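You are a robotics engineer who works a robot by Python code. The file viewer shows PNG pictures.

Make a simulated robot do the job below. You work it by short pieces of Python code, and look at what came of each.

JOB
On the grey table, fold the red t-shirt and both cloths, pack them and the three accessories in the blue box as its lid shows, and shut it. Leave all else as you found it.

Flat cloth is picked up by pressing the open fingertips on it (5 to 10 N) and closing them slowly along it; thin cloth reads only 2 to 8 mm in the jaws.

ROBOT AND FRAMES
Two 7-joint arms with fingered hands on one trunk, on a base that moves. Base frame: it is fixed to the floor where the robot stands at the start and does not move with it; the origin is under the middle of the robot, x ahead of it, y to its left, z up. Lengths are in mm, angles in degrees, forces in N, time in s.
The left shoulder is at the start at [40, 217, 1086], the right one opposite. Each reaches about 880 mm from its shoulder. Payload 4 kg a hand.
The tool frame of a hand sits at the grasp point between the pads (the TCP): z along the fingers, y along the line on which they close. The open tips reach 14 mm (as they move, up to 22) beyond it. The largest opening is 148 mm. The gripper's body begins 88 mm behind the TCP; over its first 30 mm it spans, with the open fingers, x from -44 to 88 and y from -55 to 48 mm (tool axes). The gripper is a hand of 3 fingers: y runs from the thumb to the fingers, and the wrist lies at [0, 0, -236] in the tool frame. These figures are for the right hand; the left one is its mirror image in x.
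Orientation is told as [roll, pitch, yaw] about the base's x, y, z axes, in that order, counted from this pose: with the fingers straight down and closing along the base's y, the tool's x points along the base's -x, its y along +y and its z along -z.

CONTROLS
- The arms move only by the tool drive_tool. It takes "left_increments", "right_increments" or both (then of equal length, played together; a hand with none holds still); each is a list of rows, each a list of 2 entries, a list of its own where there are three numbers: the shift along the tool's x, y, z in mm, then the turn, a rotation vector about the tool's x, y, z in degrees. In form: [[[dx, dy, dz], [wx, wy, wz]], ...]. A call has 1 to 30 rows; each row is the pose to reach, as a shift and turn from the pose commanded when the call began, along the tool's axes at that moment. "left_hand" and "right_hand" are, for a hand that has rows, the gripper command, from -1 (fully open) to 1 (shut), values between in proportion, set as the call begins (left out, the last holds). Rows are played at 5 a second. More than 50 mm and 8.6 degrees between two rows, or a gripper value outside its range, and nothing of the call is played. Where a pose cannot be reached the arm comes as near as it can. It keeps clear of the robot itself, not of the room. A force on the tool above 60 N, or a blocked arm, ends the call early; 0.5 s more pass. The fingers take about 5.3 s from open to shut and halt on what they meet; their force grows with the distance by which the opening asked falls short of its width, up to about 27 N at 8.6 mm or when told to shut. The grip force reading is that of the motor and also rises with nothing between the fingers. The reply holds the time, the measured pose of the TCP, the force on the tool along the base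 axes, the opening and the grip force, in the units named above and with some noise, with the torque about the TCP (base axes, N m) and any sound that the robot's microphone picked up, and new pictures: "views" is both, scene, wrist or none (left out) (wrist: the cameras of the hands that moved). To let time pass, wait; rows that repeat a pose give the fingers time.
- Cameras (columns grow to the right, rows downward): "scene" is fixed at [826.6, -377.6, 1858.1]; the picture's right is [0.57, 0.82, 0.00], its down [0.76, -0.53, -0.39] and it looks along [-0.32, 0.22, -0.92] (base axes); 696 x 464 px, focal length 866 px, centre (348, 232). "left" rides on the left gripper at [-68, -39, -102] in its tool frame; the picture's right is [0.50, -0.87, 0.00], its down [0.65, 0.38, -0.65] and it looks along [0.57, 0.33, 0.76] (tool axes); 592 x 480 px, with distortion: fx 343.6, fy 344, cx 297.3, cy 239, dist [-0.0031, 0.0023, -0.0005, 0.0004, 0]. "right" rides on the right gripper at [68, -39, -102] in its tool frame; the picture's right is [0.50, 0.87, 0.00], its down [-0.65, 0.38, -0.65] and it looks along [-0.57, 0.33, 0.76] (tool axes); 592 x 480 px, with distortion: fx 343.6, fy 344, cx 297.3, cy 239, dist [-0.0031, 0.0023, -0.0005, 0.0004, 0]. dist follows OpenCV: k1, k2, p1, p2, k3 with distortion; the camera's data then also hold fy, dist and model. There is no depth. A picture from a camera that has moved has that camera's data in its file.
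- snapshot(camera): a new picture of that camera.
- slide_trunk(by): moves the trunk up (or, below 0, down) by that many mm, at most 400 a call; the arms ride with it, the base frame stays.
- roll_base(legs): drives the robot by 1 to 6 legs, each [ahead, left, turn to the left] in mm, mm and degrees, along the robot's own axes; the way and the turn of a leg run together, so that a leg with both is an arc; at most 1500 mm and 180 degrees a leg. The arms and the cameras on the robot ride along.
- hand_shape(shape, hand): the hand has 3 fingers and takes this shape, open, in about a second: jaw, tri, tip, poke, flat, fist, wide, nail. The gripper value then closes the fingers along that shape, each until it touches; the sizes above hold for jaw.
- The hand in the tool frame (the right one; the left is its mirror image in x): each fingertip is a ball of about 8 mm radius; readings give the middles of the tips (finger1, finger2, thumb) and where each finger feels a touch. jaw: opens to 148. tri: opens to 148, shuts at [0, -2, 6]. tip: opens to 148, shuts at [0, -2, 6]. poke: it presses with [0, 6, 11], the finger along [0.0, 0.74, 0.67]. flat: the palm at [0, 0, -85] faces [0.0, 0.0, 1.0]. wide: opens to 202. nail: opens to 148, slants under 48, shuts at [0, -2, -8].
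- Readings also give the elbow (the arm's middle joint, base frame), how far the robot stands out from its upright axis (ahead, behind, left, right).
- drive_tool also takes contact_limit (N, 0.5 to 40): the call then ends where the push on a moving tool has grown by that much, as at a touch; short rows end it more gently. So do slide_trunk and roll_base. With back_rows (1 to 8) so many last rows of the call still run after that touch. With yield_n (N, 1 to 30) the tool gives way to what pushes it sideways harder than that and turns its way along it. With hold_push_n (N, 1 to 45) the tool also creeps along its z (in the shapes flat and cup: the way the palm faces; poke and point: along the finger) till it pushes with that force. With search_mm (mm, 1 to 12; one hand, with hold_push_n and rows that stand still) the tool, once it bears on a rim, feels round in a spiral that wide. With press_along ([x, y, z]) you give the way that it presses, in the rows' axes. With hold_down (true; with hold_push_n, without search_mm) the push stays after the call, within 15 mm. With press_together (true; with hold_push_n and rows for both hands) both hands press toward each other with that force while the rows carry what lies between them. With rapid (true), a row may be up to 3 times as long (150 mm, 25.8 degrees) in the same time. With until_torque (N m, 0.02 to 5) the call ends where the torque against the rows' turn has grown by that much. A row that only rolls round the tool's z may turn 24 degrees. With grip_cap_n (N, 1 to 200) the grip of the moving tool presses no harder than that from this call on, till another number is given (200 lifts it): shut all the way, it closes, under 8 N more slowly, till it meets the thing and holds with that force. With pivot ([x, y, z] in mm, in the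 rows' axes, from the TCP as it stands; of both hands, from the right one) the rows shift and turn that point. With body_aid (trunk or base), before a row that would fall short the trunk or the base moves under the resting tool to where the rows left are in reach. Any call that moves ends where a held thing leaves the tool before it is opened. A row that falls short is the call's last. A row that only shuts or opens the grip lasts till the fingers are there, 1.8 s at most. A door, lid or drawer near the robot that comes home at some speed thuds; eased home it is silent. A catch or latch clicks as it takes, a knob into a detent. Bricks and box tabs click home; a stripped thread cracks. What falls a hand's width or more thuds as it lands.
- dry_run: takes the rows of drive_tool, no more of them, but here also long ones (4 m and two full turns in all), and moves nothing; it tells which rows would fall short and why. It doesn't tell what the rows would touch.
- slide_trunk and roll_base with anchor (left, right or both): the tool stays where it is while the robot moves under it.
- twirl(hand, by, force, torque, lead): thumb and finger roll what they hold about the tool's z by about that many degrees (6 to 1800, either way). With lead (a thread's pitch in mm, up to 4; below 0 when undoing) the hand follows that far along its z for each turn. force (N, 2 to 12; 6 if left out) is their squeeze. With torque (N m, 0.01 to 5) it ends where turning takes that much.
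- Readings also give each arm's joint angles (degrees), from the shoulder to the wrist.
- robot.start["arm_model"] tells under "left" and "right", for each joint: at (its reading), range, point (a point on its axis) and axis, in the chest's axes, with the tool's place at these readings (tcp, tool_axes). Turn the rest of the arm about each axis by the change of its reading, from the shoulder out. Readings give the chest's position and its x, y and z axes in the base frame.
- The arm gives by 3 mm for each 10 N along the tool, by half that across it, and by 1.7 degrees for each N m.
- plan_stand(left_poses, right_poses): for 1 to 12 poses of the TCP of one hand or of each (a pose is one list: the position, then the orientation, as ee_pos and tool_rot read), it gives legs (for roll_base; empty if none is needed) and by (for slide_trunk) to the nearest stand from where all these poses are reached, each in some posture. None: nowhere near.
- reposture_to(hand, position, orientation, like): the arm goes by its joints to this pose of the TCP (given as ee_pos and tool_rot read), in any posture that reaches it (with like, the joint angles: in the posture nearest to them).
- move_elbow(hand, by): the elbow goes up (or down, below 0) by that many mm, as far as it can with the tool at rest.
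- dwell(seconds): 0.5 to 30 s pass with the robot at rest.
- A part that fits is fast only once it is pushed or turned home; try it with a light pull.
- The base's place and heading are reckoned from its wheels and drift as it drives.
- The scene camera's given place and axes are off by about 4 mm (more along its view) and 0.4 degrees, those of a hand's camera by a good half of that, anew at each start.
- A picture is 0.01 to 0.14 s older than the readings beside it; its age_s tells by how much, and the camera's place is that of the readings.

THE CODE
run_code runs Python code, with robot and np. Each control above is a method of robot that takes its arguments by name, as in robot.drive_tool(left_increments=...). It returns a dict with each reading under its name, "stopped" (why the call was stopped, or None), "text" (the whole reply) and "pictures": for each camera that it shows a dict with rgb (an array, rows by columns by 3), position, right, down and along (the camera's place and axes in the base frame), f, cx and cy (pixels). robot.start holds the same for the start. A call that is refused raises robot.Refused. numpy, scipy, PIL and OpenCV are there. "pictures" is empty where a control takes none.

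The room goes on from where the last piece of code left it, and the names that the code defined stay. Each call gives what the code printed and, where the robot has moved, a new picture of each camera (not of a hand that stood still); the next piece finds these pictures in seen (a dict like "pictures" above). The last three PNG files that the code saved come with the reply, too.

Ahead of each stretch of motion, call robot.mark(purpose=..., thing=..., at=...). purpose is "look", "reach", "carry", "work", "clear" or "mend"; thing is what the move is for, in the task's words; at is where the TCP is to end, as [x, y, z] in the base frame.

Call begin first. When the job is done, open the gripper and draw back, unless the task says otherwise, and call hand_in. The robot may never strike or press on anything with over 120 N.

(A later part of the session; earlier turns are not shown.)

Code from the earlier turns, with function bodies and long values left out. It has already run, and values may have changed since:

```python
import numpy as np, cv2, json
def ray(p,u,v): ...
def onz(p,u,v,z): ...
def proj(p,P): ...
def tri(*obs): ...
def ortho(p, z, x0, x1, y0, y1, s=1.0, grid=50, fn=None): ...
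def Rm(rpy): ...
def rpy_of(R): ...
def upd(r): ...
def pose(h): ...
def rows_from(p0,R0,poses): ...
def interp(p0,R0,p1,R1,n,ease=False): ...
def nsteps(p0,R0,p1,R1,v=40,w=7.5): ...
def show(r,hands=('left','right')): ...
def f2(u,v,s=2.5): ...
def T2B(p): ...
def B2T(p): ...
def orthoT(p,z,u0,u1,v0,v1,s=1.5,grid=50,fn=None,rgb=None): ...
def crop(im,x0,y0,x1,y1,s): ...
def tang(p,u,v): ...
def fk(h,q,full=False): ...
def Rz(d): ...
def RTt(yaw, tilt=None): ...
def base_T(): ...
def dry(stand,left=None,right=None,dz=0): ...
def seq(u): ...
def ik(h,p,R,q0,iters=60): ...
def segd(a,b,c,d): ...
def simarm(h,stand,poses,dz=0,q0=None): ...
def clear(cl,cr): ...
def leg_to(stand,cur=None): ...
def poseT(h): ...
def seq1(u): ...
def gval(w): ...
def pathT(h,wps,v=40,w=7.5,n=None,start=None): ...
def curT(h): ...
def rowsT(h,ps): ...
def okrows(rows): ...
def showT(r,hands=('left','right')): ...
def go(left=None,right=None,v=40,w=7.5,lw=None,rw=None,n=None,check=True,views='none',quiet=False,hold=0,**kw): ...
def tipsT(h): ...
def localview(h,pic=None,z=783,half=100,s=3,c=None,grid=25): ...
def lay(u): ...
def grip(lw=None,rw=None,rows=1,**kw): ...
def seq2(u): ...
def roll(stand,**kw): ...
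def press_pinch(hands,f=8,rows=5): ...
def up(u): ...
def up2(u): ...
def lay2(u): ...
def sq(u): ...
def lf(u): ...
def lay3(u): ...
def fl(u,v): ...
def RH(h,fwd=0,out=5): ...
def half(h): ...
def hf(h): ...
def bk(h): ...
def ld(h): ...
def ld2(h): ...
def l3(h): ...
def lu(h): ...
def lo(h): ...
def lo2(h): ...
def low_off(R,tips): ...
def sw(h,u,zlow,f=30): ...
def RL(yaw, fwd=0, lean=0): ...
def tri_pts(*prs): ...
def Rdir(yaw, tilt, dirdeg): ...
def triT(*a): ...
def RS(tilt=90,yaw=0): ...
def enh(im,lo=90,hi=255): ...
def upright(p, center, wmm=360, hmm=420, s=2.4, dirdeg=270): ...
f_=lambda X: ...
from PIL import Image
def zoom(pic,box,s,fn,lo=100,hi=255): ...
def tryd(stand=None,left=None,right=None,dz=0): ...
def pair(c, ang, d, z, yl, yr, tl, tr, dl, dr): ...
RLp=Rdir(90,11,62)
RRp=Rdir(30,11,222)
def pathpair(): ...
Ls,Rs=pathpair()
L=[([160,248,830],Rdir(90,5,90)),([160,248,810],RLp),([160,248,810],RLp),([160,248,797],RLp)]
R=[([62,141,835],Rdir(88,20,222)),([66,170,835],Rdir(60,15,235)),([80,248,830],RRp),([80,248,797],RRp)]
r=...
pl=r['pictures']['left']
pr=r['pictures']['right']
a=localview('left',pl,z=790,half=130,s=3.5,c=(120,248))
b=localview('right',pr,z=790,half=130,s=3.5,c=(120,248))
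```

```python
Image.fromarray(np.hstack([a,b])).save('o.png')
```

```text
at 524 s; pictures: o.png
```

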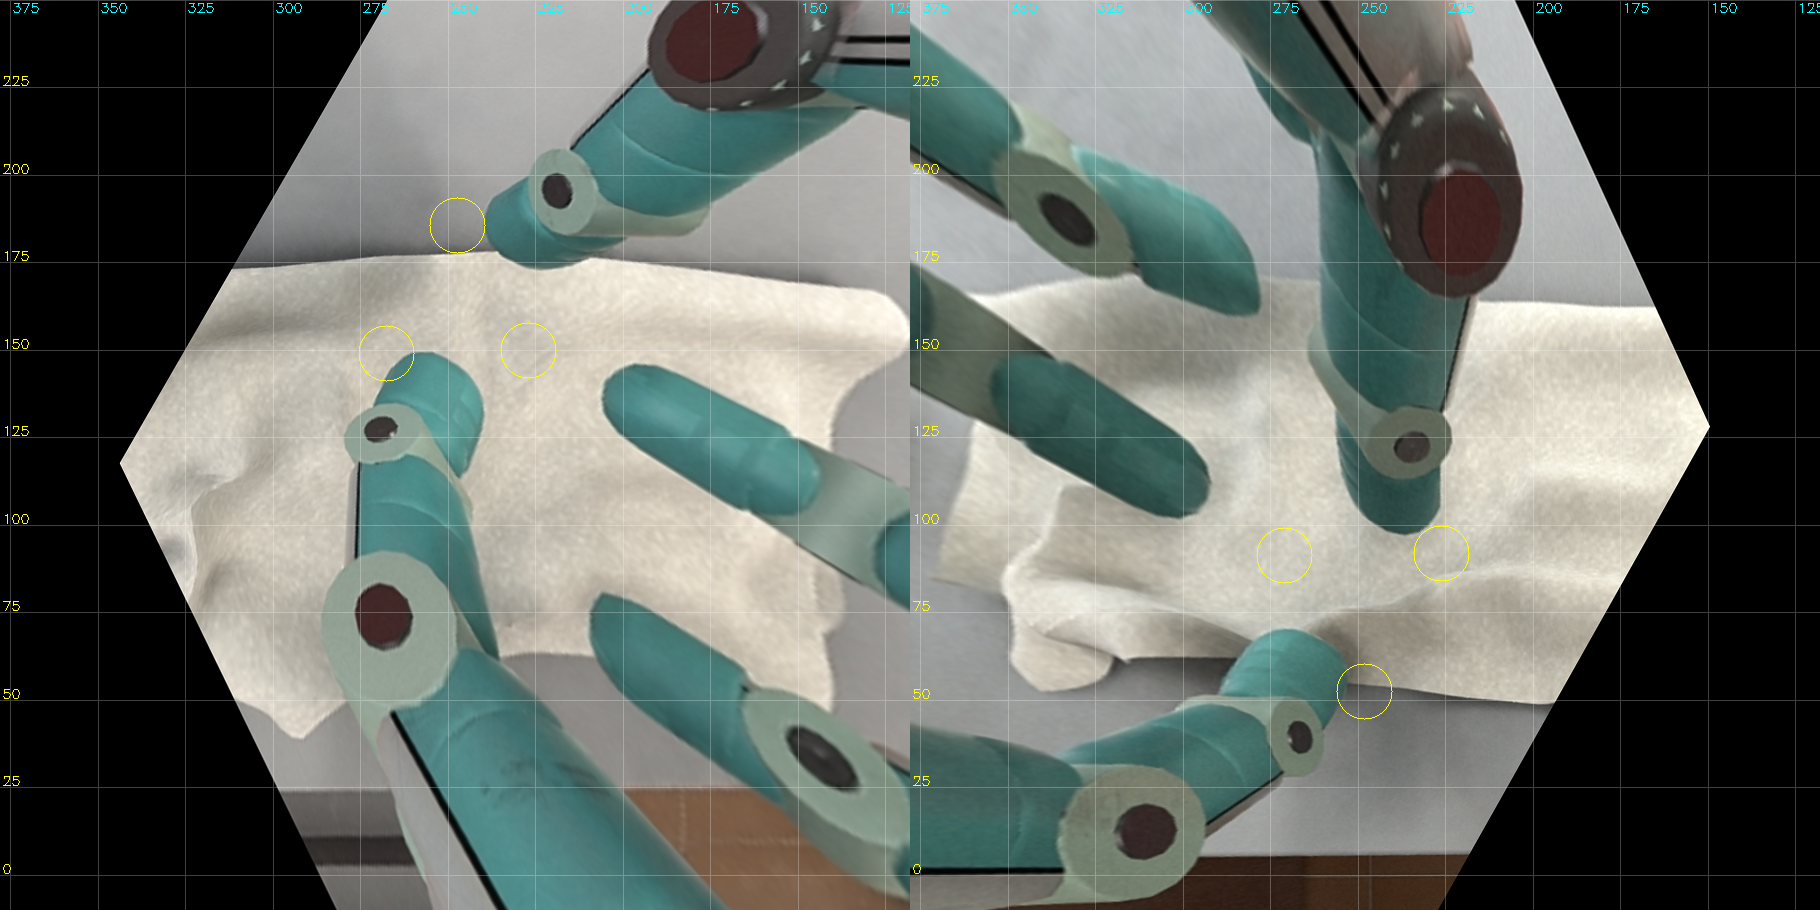

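```python
robot.mark(purpose='work', thing='white cloth', at=T2B([80,248,795]).tolist())
r=go(left=[([162,248,804],RLp)],right=[([78,248,804],RRp)],v=15,quiet=True)
r=press_pinch(['left','right'],f=7,rows=4)
print(poseT('left')[0],poseT('right')[0])
r=go(left=[([162,248,850],RLp)],right=[([78,248,850],RRp)],v=20,views='both')
print(r['left_fingertips'] if 'left_fingertips' in r else [k for k in r.keys()])
```

```text
t 526.0 stopped: None
  left [160.6 246.5 797.9] [ 4.7  9.8 90.6] F [0.5 0.5 7.8] w 31.6 g 0.0 q [  91.    1. -117.   35.  -82.   90.    1.] elb [ -74.  397. 1088.]
  right [ 78.6 249.6 796.5] [  2.6 -10.8  29.7] F [-2.1 -1.2 10.6] w 37.0 g 0.0 q [ 101.    3. -120.   78.  -95.   63.  115.] elb [ -75.   -7. 1145.]
t 528.6 stopped: None
  left [160.1 245.9 797.3] [ 4.9 10.  90.6] F [ 0.2 -1.6  6.9] w 0.0 g 26.9 q [  91.    2. -117.   35.  -81.   90.    1.] elb [ -74.  399. 1088.]
  right [ 79.6 249.6 795.6] [  2.2 -10.9  29.8] F [-0.1 -0.6  6. ] w 0.5 g 27.3 q [ 101.    2. -121.   78.  -95.   63.  116.] elb [ -75.   -6. 1145.]
[[[-4.1, 4.1, 7.0], [4.8, 3.8, 8.1], [-0.3, -3.8, 7.3]], [[8.2, 7.1, 6.0], [-6.0, 0.4, 5.2], [-0.5, -7.1, 4.8]]]
[160.1 245.9 797.3] [ 79.6 249.6 795.6]
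t 530.0 stopped: None
  left [163.2 248.  846. ] [ 5.4  9.5 90.2] F [-0.1 -1.8 -1.9] w 0.0 g 6.7 q [  96.    1. -118.   35.  -81.   96.   -2.] elb [ -75.  397. 1117.]
  right [ 77.7 247.5 845.1] [  2.2 -10.7  29.8] F [ 0.1 -0.5 -3.1] w 0.3 g 12.3 q [ 106.    4. -118.   81.  -93.   67.  114.] elb [ -81.  -15. 1179.]
[[-6.3, 3.6, 7.0], [5.7, 3.9, 7.7], [0.1, -6.3, 7.5]]
at 530 s; pictures: scene, right, left
```

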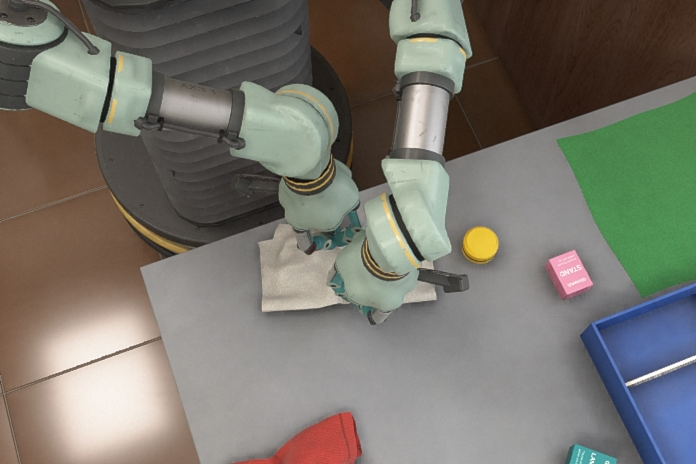

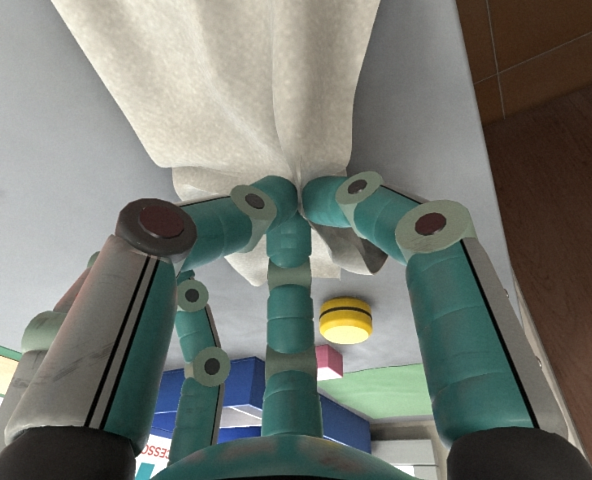

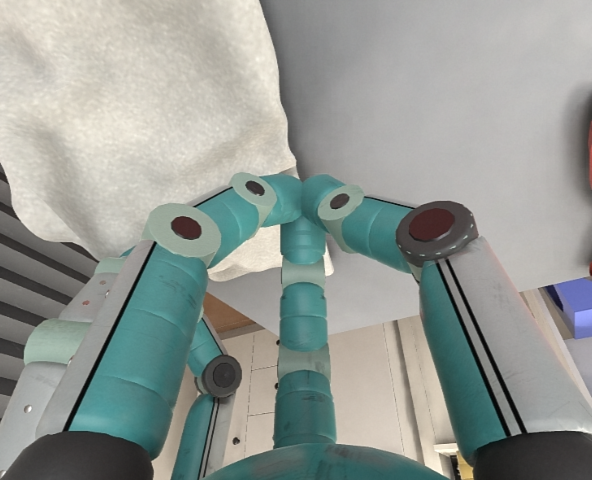

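```python
ps=r['pictures']['scene']; pl=r['pictures']['left']; pr=r['pictures']['right']
zoom(pl,(0,0,400,330),3.5,'l.png',None)
zoom(pr,(100,50,450,330),4,'r.png',None)
im=orthoT(ps,790,0,260,80,420,3.5,25,fn='o.png')
print(r['text'][:1500])
```

```text
t: 530.0
left_ee_pos: [556.0, -170.7, 846.0]
left_tool_rot: [5.4, 9.5, 76.4]
left_wrist_force: [-0.5, -1.7, -1.9]
left_torque: [0.24, -0.03, -0.02]
left_width: 0.0
left_grip_force: 6.7
left_shape: jaw
left_fingertips: [[-6.3, 3.6, 7.0], [5.7, 3.9, 7.7], [0.1, -6.3, 7.5]]
left_joint angles: [96.1, 1.3, -117.8, 34.6, -81.4, 95.7, -2.1]
left_elbow: [360.0, 31.0, 1117.0]
right_ee_pos: [472.9, -150.8, 845.1]
right_tool_rot: [2.2, -10.7, 16.0]
right_wrist_force: [0.0, -0.5, -3.1]
right_torque: [0.16, -0.07, 0.01]
right_width: 0.3
right_grip_force: 12.3
right_shape: jaw
right_fingertips: [[8.2, 7.1, 6.0], [-6.6, 1.1, 6.1], [0.1, -6.9, 6.0]]
right_joint angles: [105.9, 3.7, -118.5, 80.8, -92.8, 67.0, 113.5]
right_elbow: [256.0, -368.0, 1179.0]
left joints allow a turn about the tool's z of: [170.0, -170.0]
right joints allow a turn about the tool's z of: [60.0, -280.0]
trunk travel left (down, up): [-263.0, 243.0]
robot x, y, heading: [-78.5, -65.7, -13.4]
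stands out: [710.0, 280.0, 280.0, 290.0]
chest position: [-73.7, -68.8, 1091.9]
chest axes: [[0.9727, -0.2322, -0.0056], [0.2322, 0.9727, -0.0002], [0.0055, -0.0011, 1.0]]
at 530 s; pictures: l.png, r.png, o.png
```

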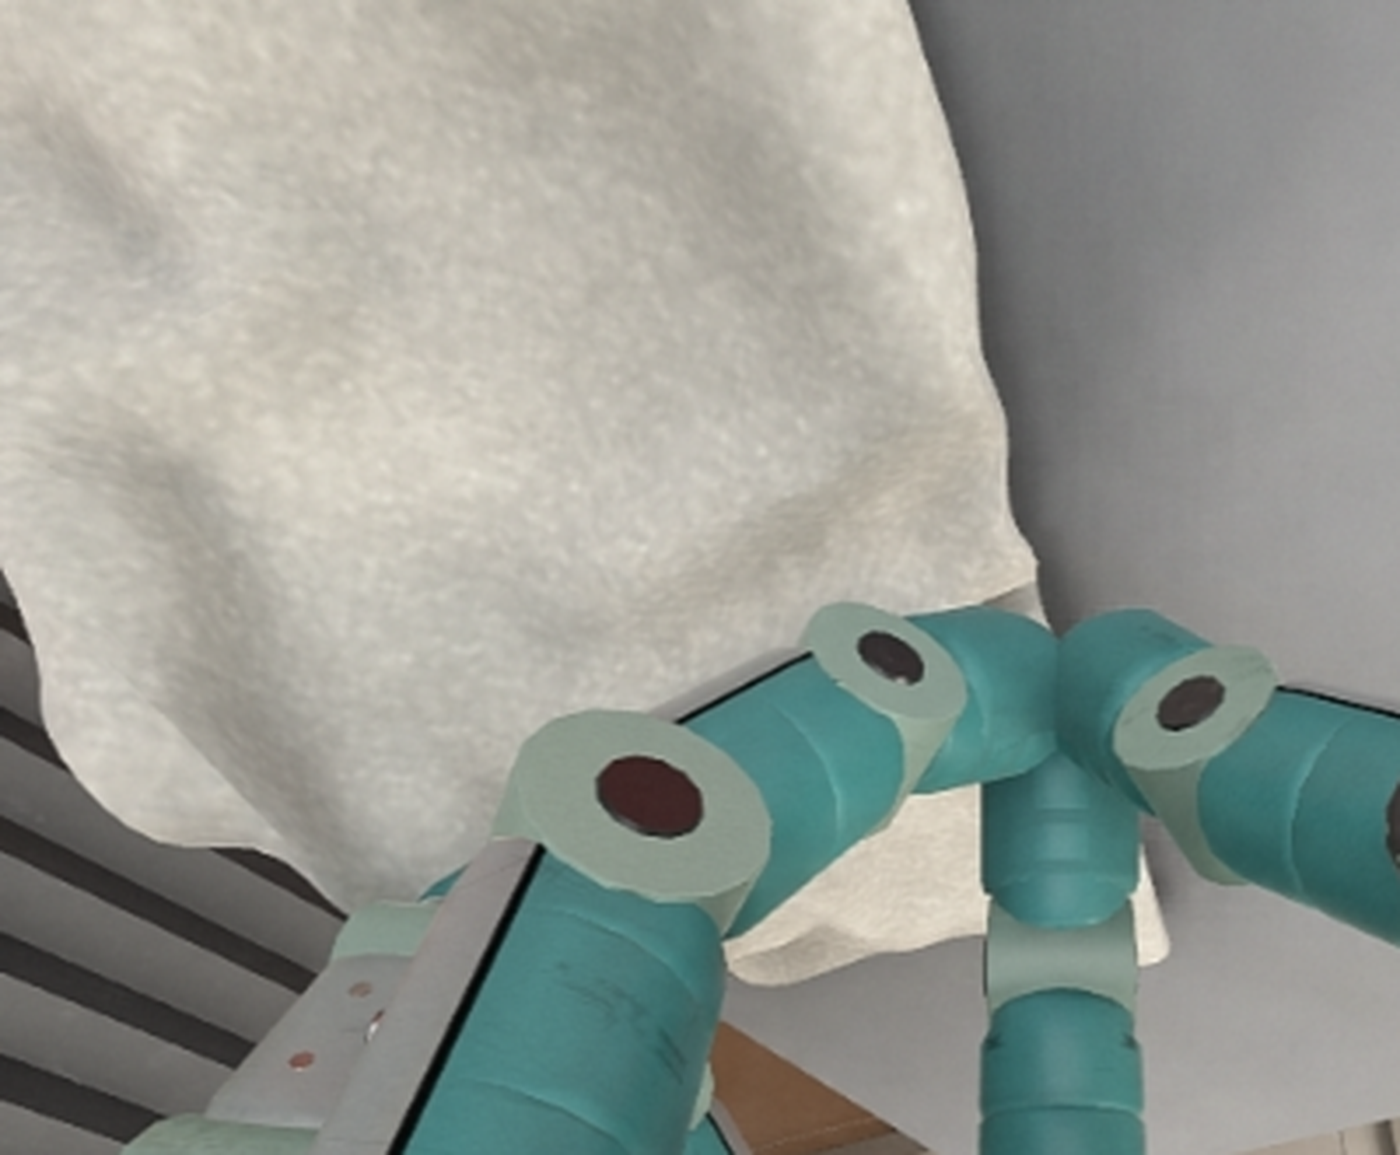

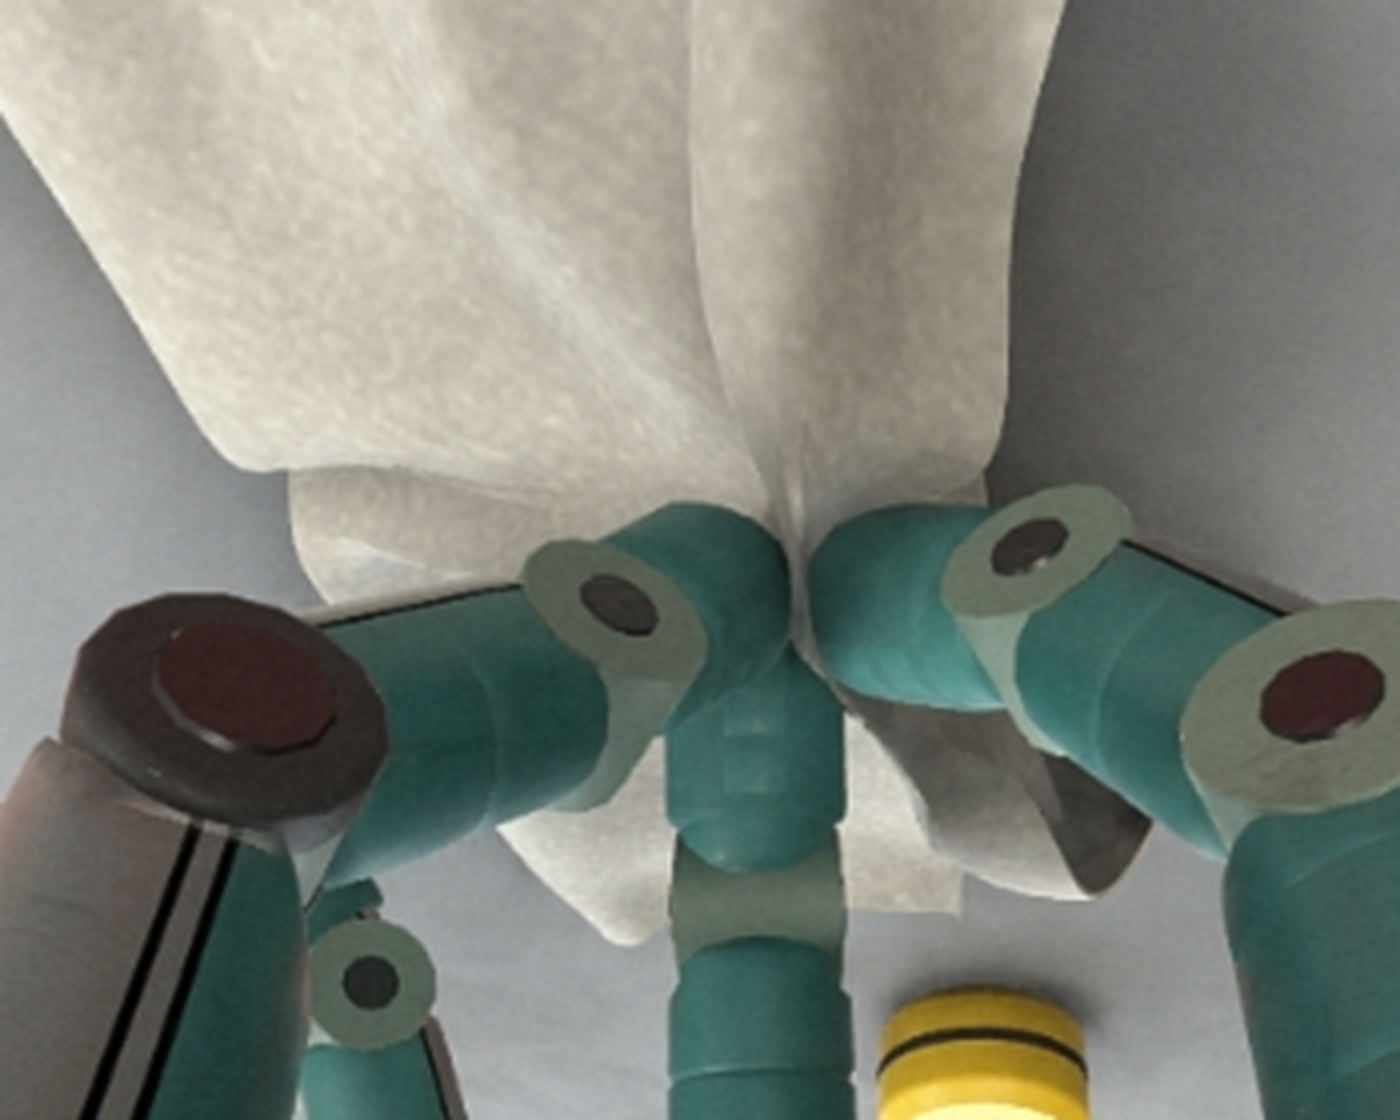

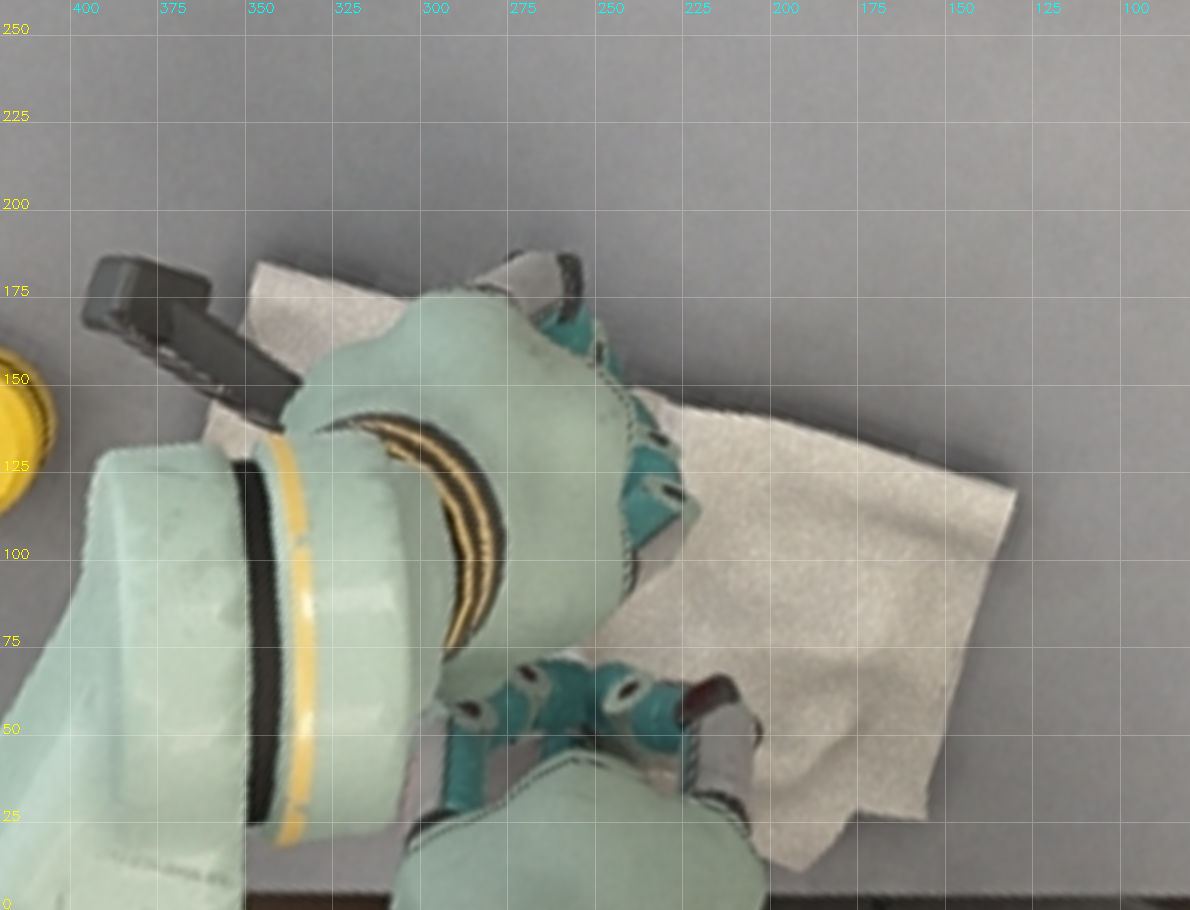

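```python
robot.mark(purpose='mend', thing='white cloth', at=T2B([76,262,808]).tolist())
r=go(left=[([172,238,848],Rdir(75,11,55))],right=[([76,262,808],RRp)],lw=38,v=10,hold=2,views='both')
ps=r['pictures']['scene']; pl=r['pictures']['left']; pr=r['pictures']['right']
a=localview('left',pl,z=790,half=130,s=3.5,c=(120,248)); b=localview('right',pr,z=790,half=130,s=3.5,c=(120,248))
Image.fromarray(np.hstack([a,b])).save('o.png')
im=orthoT(ps,790,-20,260,80,420,3,25,fn='s.png')
```

```text
t 532.2 stopped: None
  left [171.4 236.4 848.8] [ 3.7 10.3 76.4] F [-0.4 -0.8 -1.3] w 38.3 g 0.1 q [  91.  -10. -122.    7.  -83.  110.  -34.] elb [ -85.  326. 1083.]
  right [ 75.6 262.  807.9] [  2.2 -10.7  29.8] F [ 1.4 -0.2 -1.7] w 0.3 g 12.7 q [ 102.    1. -120.   78.  -95.   64.  116.] elb [ -76.    2. 1154.]
at 532 s; pictures: scene, right, left, o.png, s.png
```

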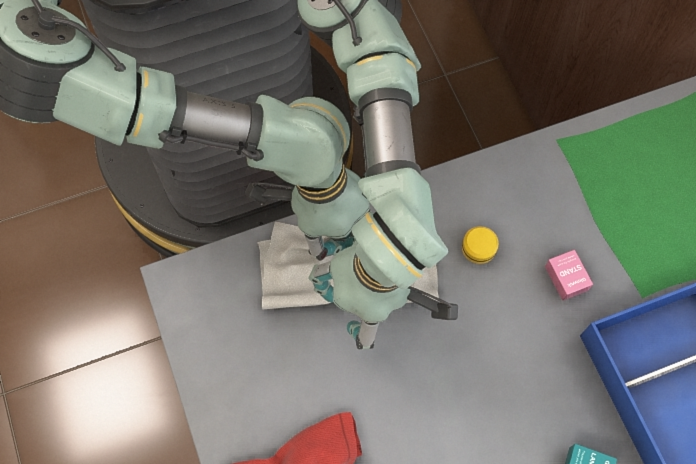

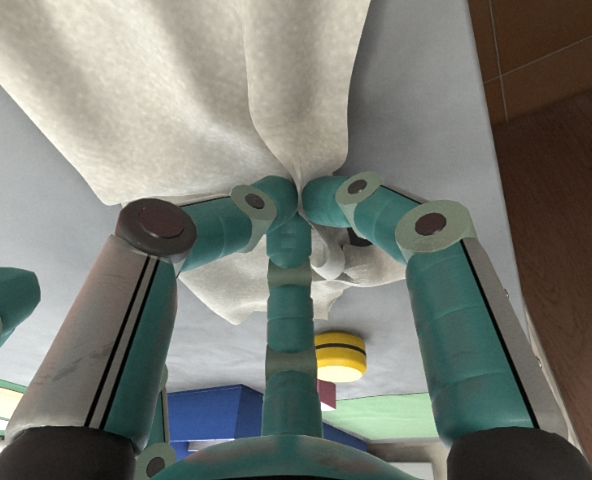

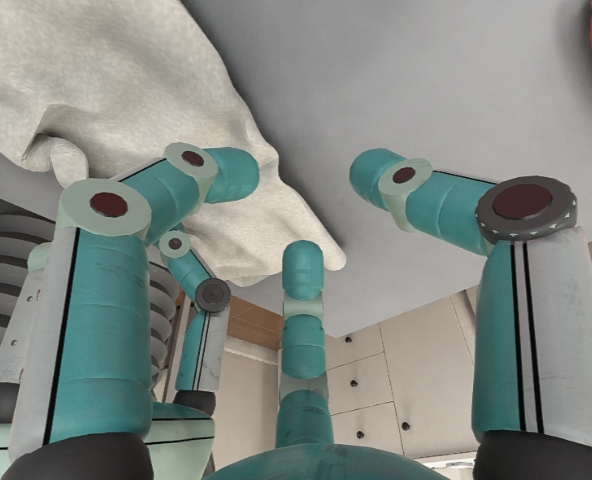

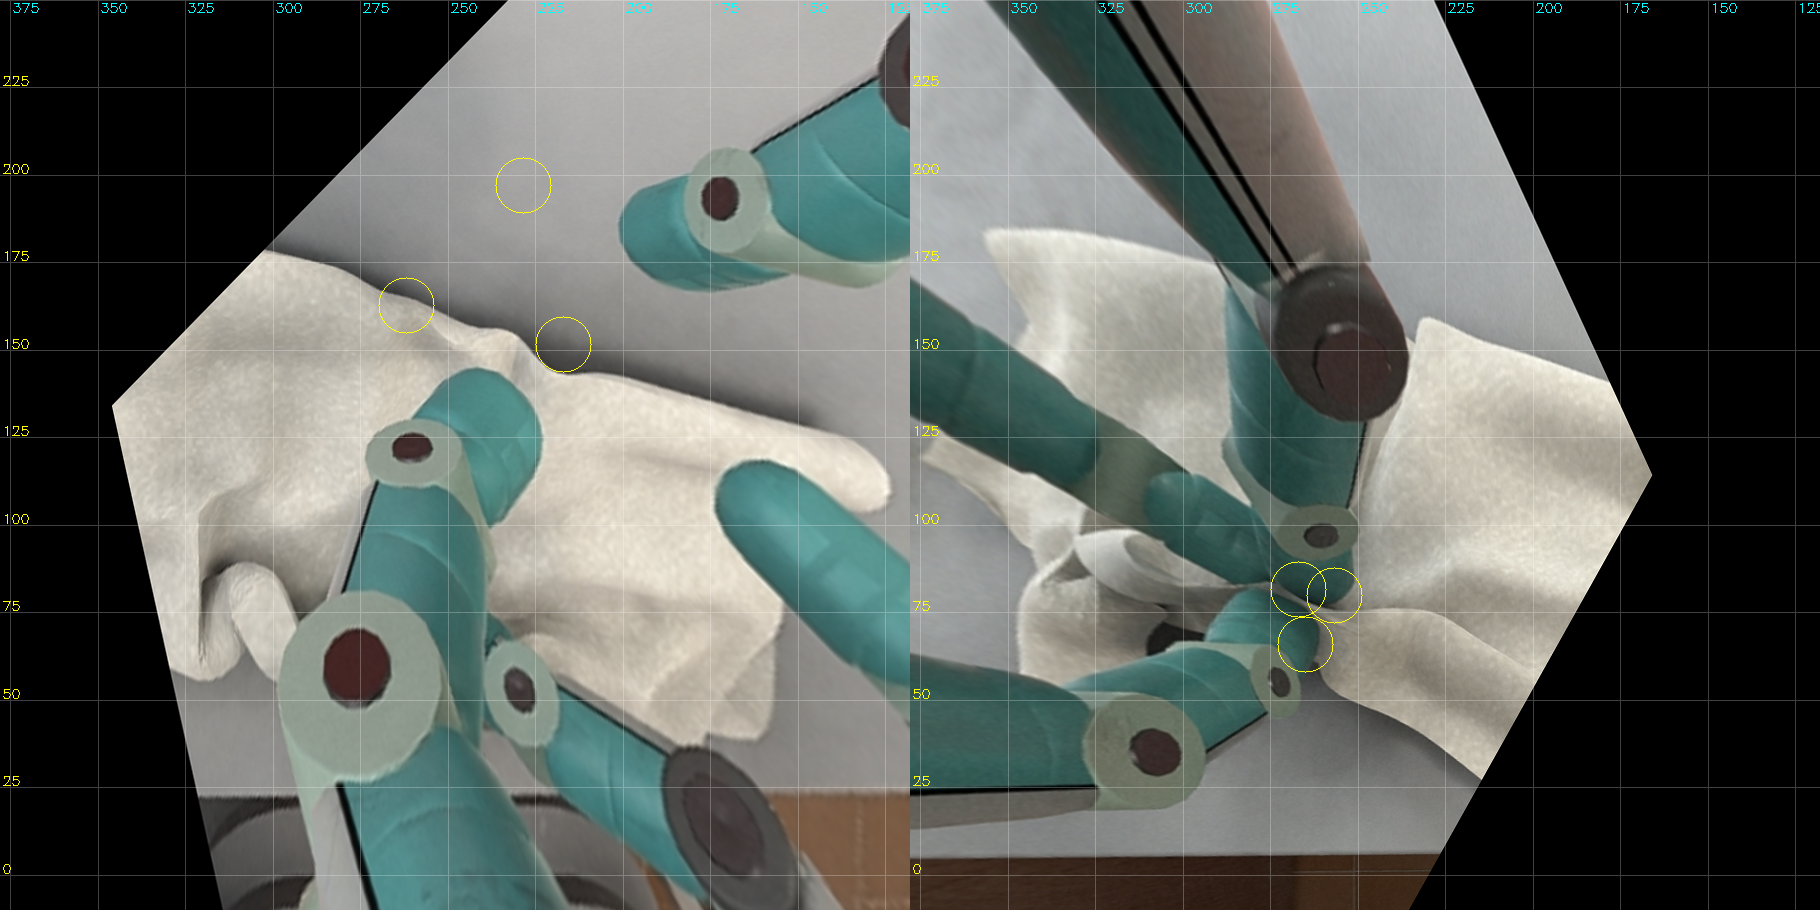

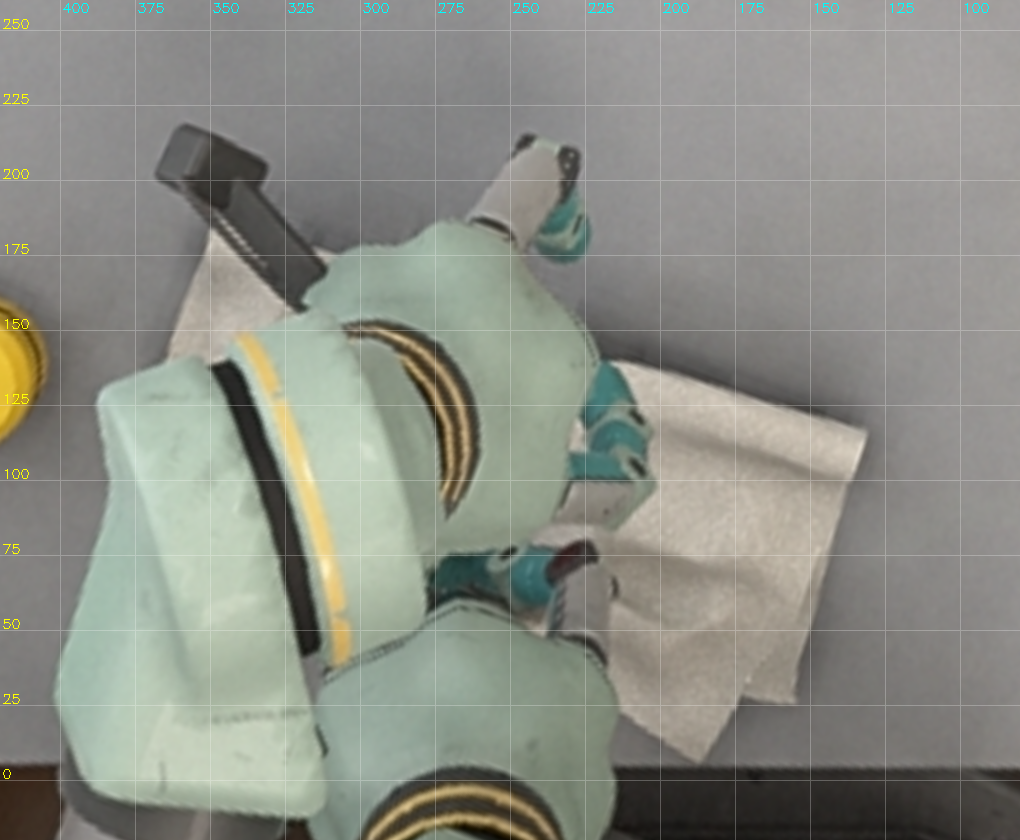

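```python
robot.mark(purpose='mend', thing='white cloth', at=T2B([116,149,802]).tolist())
RLc=RL(57,4,0); RRc=RL(89,0,0)
r=go(left=[([175,300,845],RL(66,4,6))],right=[([76,262,809],RRp)],rw=37,lw=37,v=14,hold=1,quiet=True)
r=go(left=[([175,335,838],RLc),([175,343,828],RLc),([175,343,822],RLc)],right=[([76,258,838],Rdir(35,10,222)),([100,190,838],Rdir(70,4,222)),([115,149,822],RRc)],v=30,views='both')
ps=r['pictures']['scene']; pl=r['pictures']['left']; pr=r['pictures']['right']
a=localview('left',pl,z=788,half=100,s=4); b=localview('right',pr,z=788,half=100,s=4)
Image.fromarray(np.hstack([a,b])).save('o.png')
im=orthoT(ps,790,-20,260,80,420,3,25,fn='s.png')
```

```text
t 537.2 stopped: None
  left [175.1 343.1 821.4] [-3.6 -2.2 57. ] F [ 0.   0.4 -1.4] w 37.0 g 0.0 q [ 100.   13. -125.   56.  -87.   78.  -20.] elb [ -82.  473. 1142.]
  right [114.7 149.3 822. ] [ 0.1 -0.2 88.9] F [ 0.8  0.5 -1.1] w 37.8 g 0.0 q [ 102.    7. -123.   67.  -87.   80.   30.] elb [ -76.  -39. 1155.]
at 537 s; pictures: scene, right, left, o.png, s.png
```

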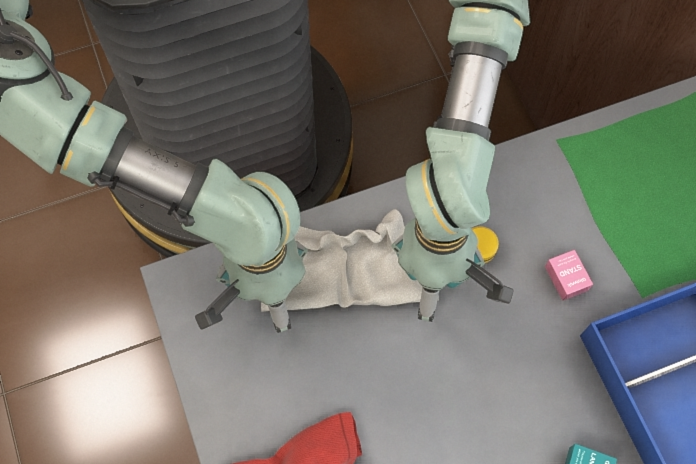

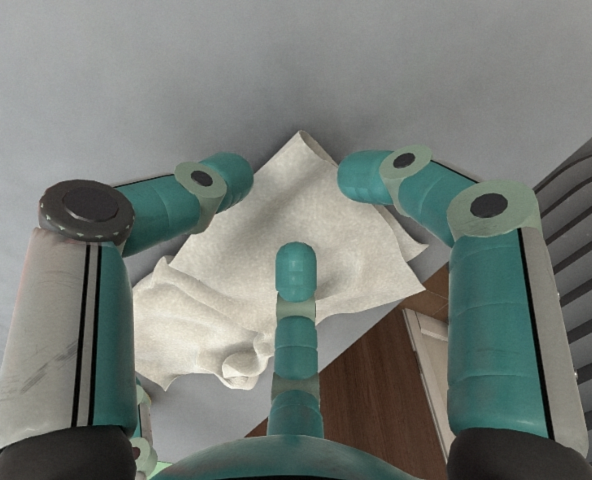

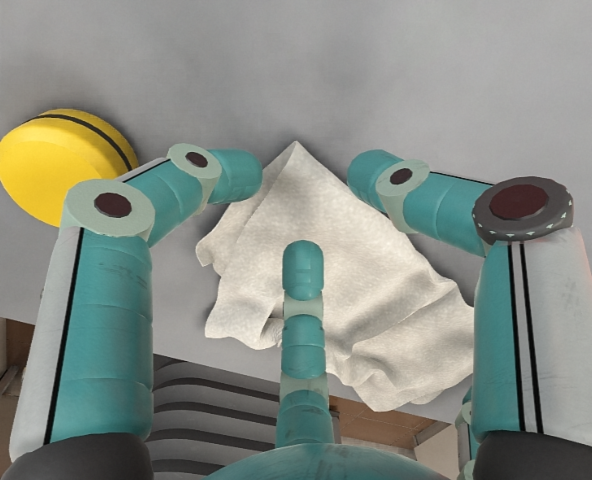

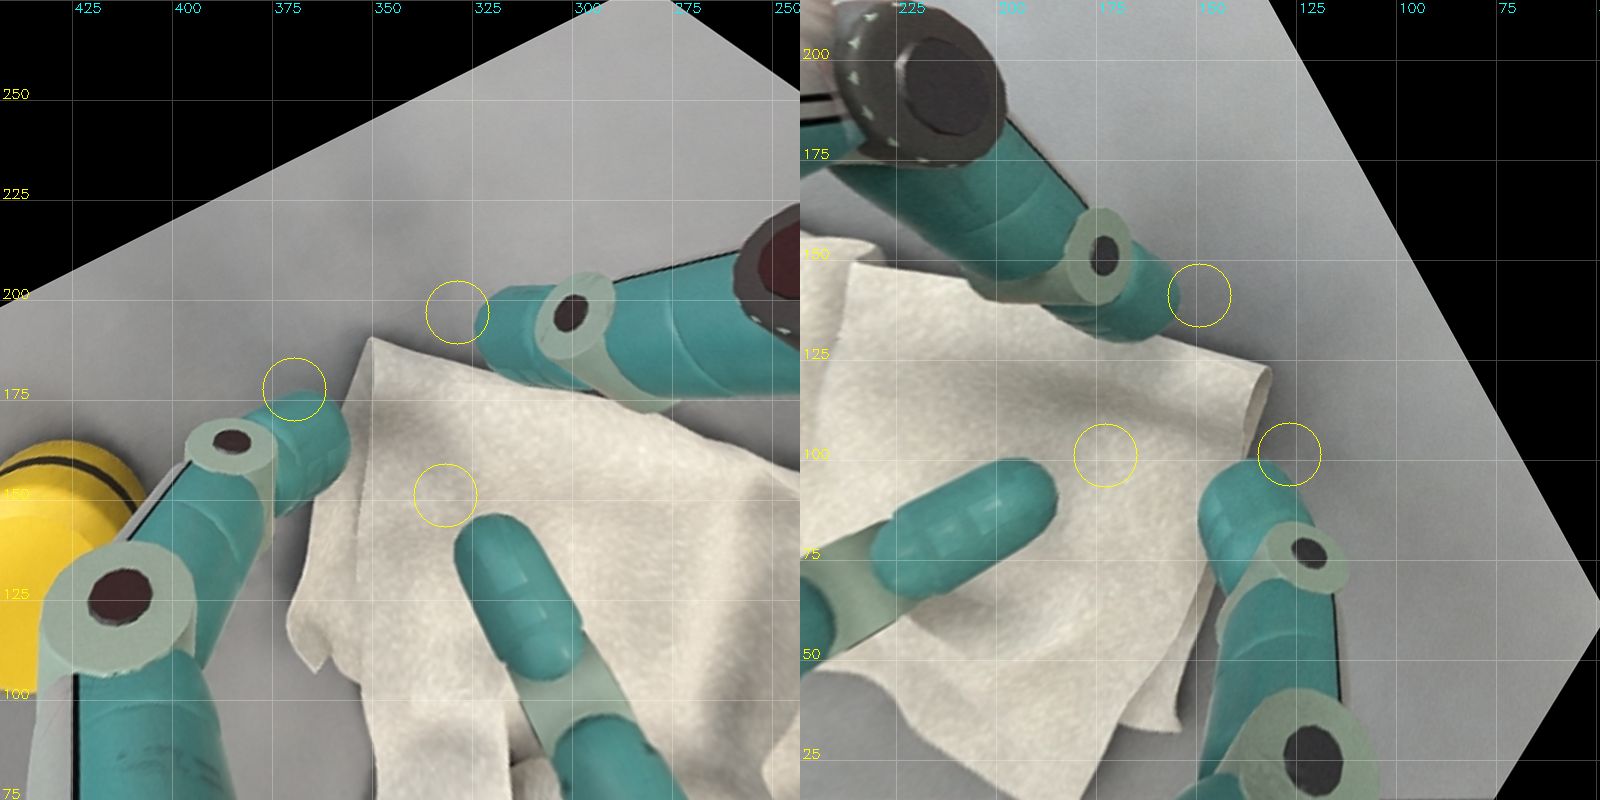

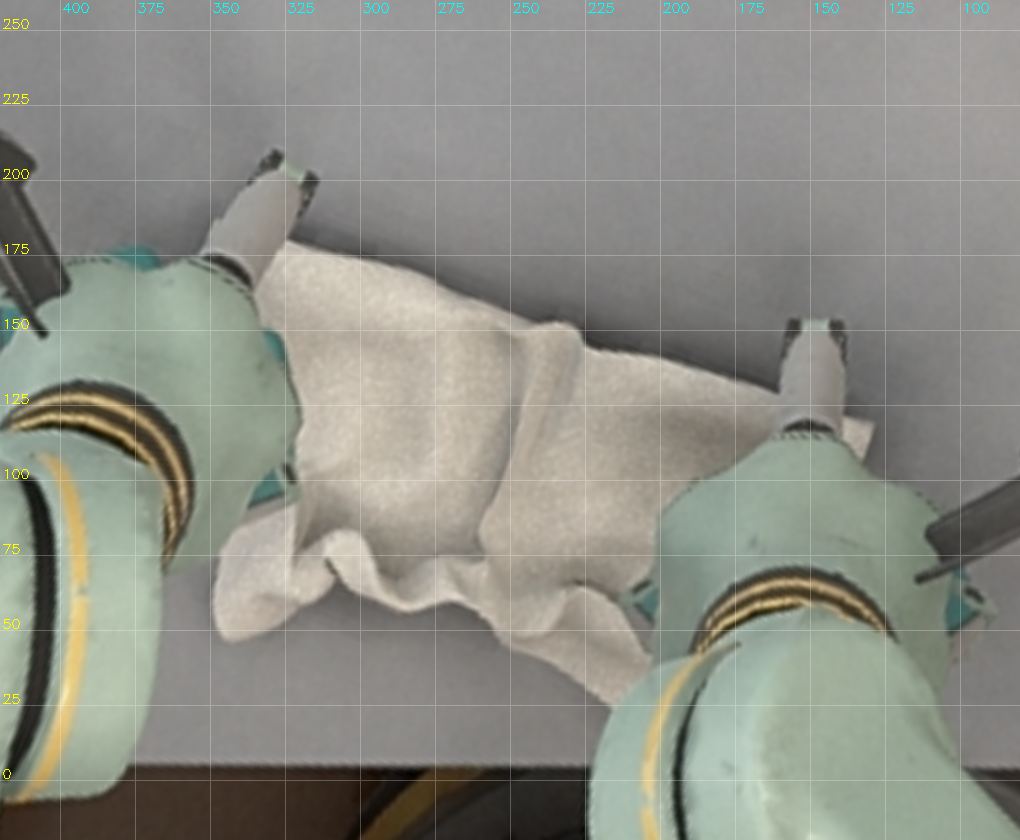

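```python
zoom(pl,(170,200,370,420),5,'l.png',110)
a=orthoT(pr,783,-30,120,110,290,5,25,fn='r.png')
b=orthoT(pl,785,0,150,270,400,6,25,fn='o.png')
```

```text
at 537 s; pictures: l.png, r.png, o.png
```

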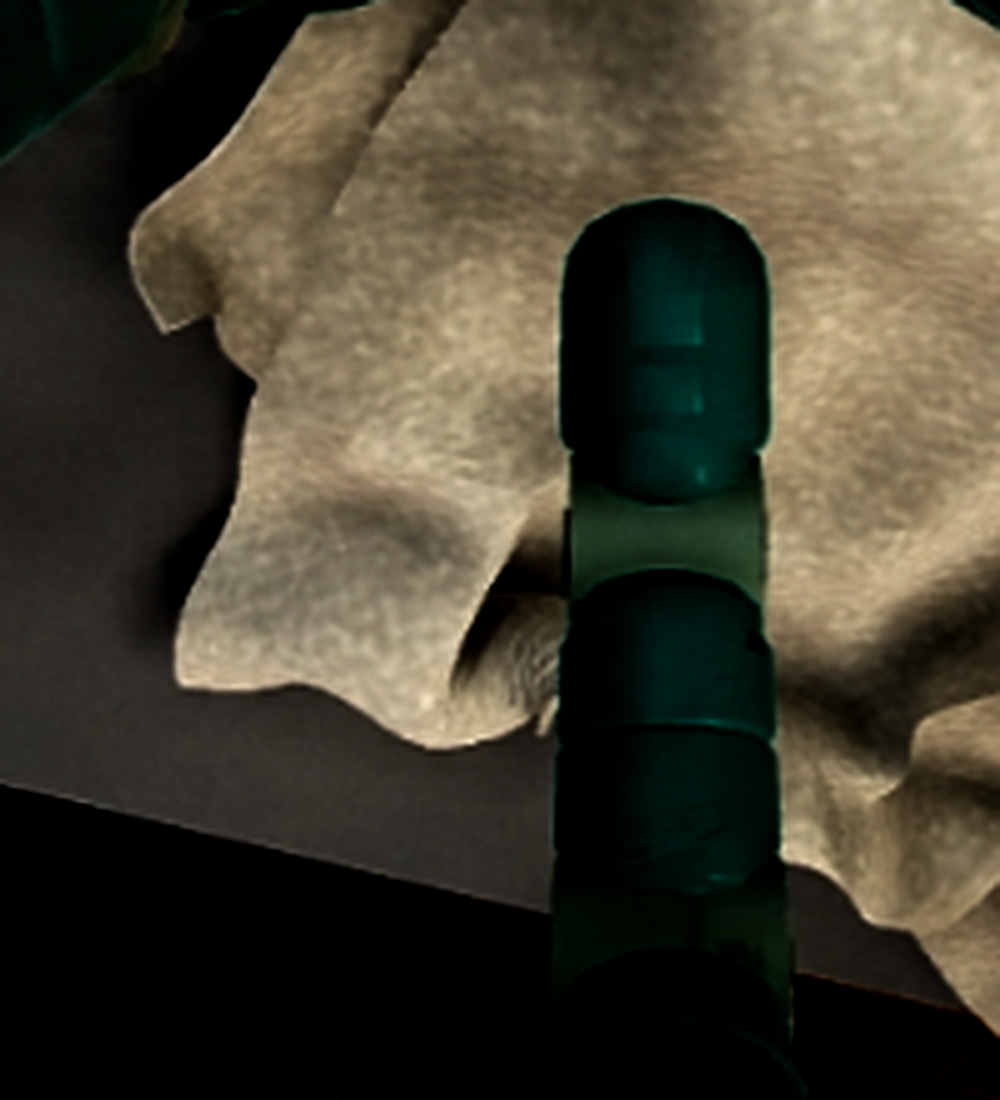

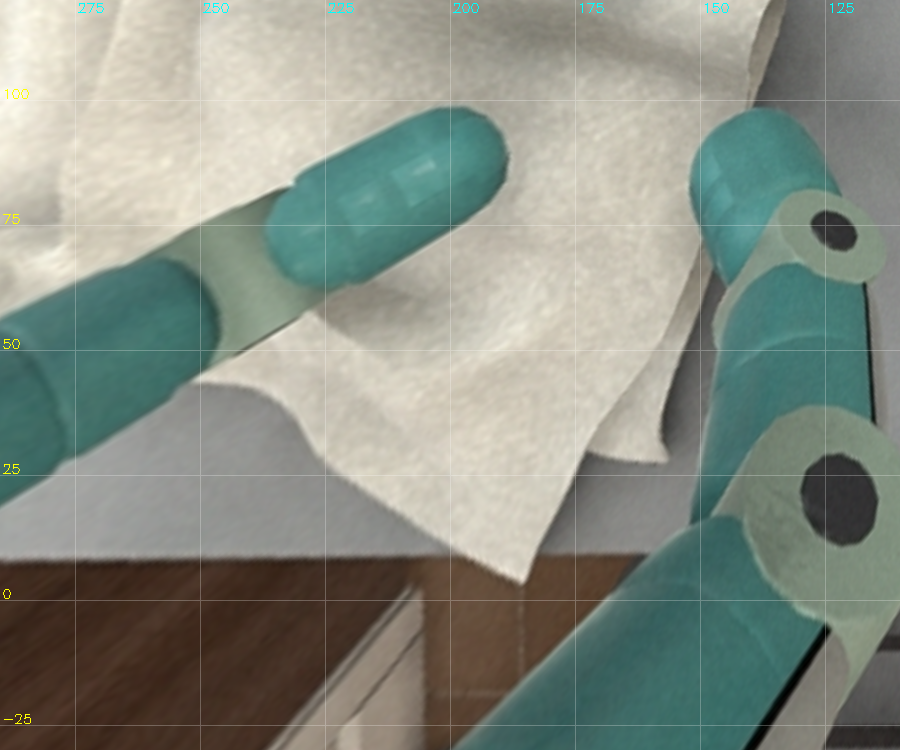

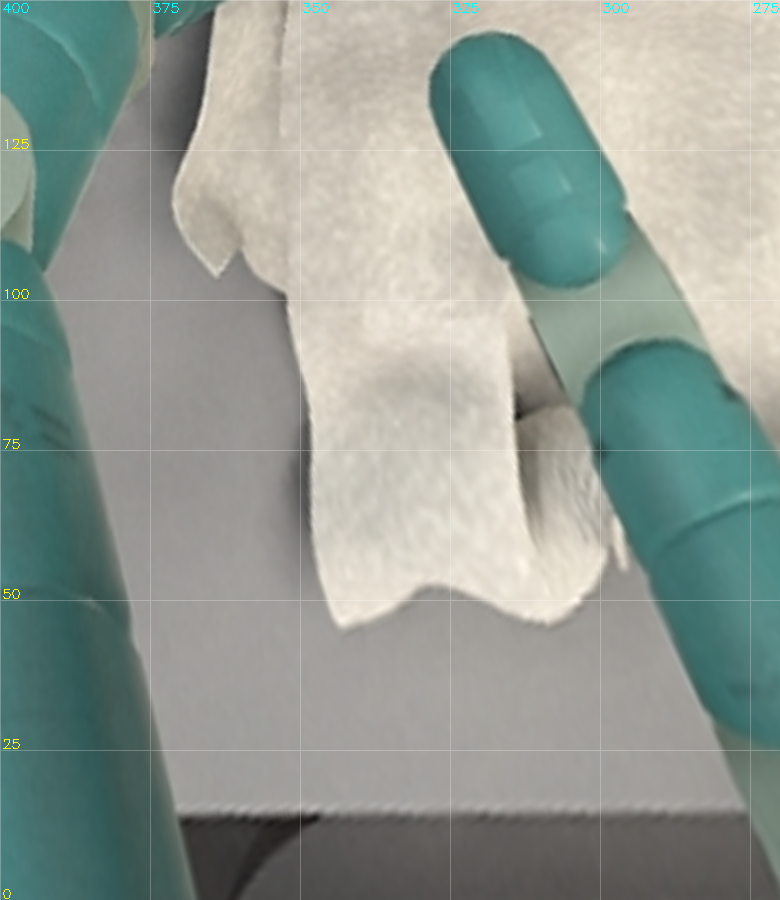

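```python
robot.mark(purpose='mend', thing='white cloth', at=T2B([20,190,797]).tolist())
RLc=RL(55,0,5); RRc=RL(100,0,-5)
r=go(left=[([150,342,832],RL(57,3,1)),([62,338,830],RLc),([56,337,804],RLc)],right=[([95,158,832],RL(91,0,-1)),([26,187,828],RRc),([20,189,802],RRc)],v=28,quiet=True)
r=press_pinch(['left','right'],f=6,rows=4)
r=go(left=[([54,337,835],RLc)],right=[([20,187,835],RRc)],v=20,views='both')
print(r['left_fingertips'],r['right_fingertips'])
```

```text
t 541.3 stopped: None
  left [ 57.8 337.1 796.7] [-3.   3.6 55.1] F [-0.4  2.3  7.4] w 37.5 g 0.0 q [ 104.   25. -126.   90.  -91.   67.    3.] elb [-106.  548. 1161.]
  right [ 19.2 189.7 795.7] [-0.6 -4.6 99.9] F [-0.5 -3.4  9.6] w 38.3 g 0.1 q [ 102.   11. -120.   92.  -94.   68.   45.] elb [ -79.  -62. 1156.]
t 543.8 stopped: None
  left [ 57.8 335.8 796.4] [-3.1  4.  55.1] F [-1.   0.3  4.6] w 0.0 g 27.4 q [ 104.   25. -125.   90.  -91.   67.    3.] elb [-106.  548. 1160.]
  right [ 19.7 190.7 794.7] [ -0.6  -5.1 100. ] F [-0.  -0.4  4.7] w 1.1 g 27.0 q [ 102.   11. -120.   92.  -94.   68.   45.] elb [ -79.  -63. 1154.]
[[[-8.7, 5.7, 5.7], [5.0, 4.1, 7.5], [-0.1, -5.3, 6.3]], [[9.1, 5.5, 4.4], [-5.3, 1.6, 5.7], [0.1, -6.1, 4.6]]]
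t 545.0 stopped: None
  left [ 53.8 337.4 832.1] [-2.9  4.  54.6] F [-0.1 -0.4 -1.1] w 0.0 g 27.5 q [ 108.   26. -124.   93.  -90.   70.    1.] elb [-115.  554. 1183.]
  right [ 20.3 186.3 832.5] [ -0.9  -4.7 100. ] F [ 0.6  0.5 -2.4] w 1.1 g 26.6 q [ 106.   12. -119.   93.  -92.   71.   44.] elb [ -85.  -71. 1181.]
[[-8.7, 5.7, 5.7], [5.0, 4.1, 7.5], [-0.1, -5.3, 6.3]] [[9.1, 5.5, 4.4], [-5.3, 1.6, 5.7], [0.1, -6.1, 4.6]]
at 545 s; pictures: scene, right, left
```

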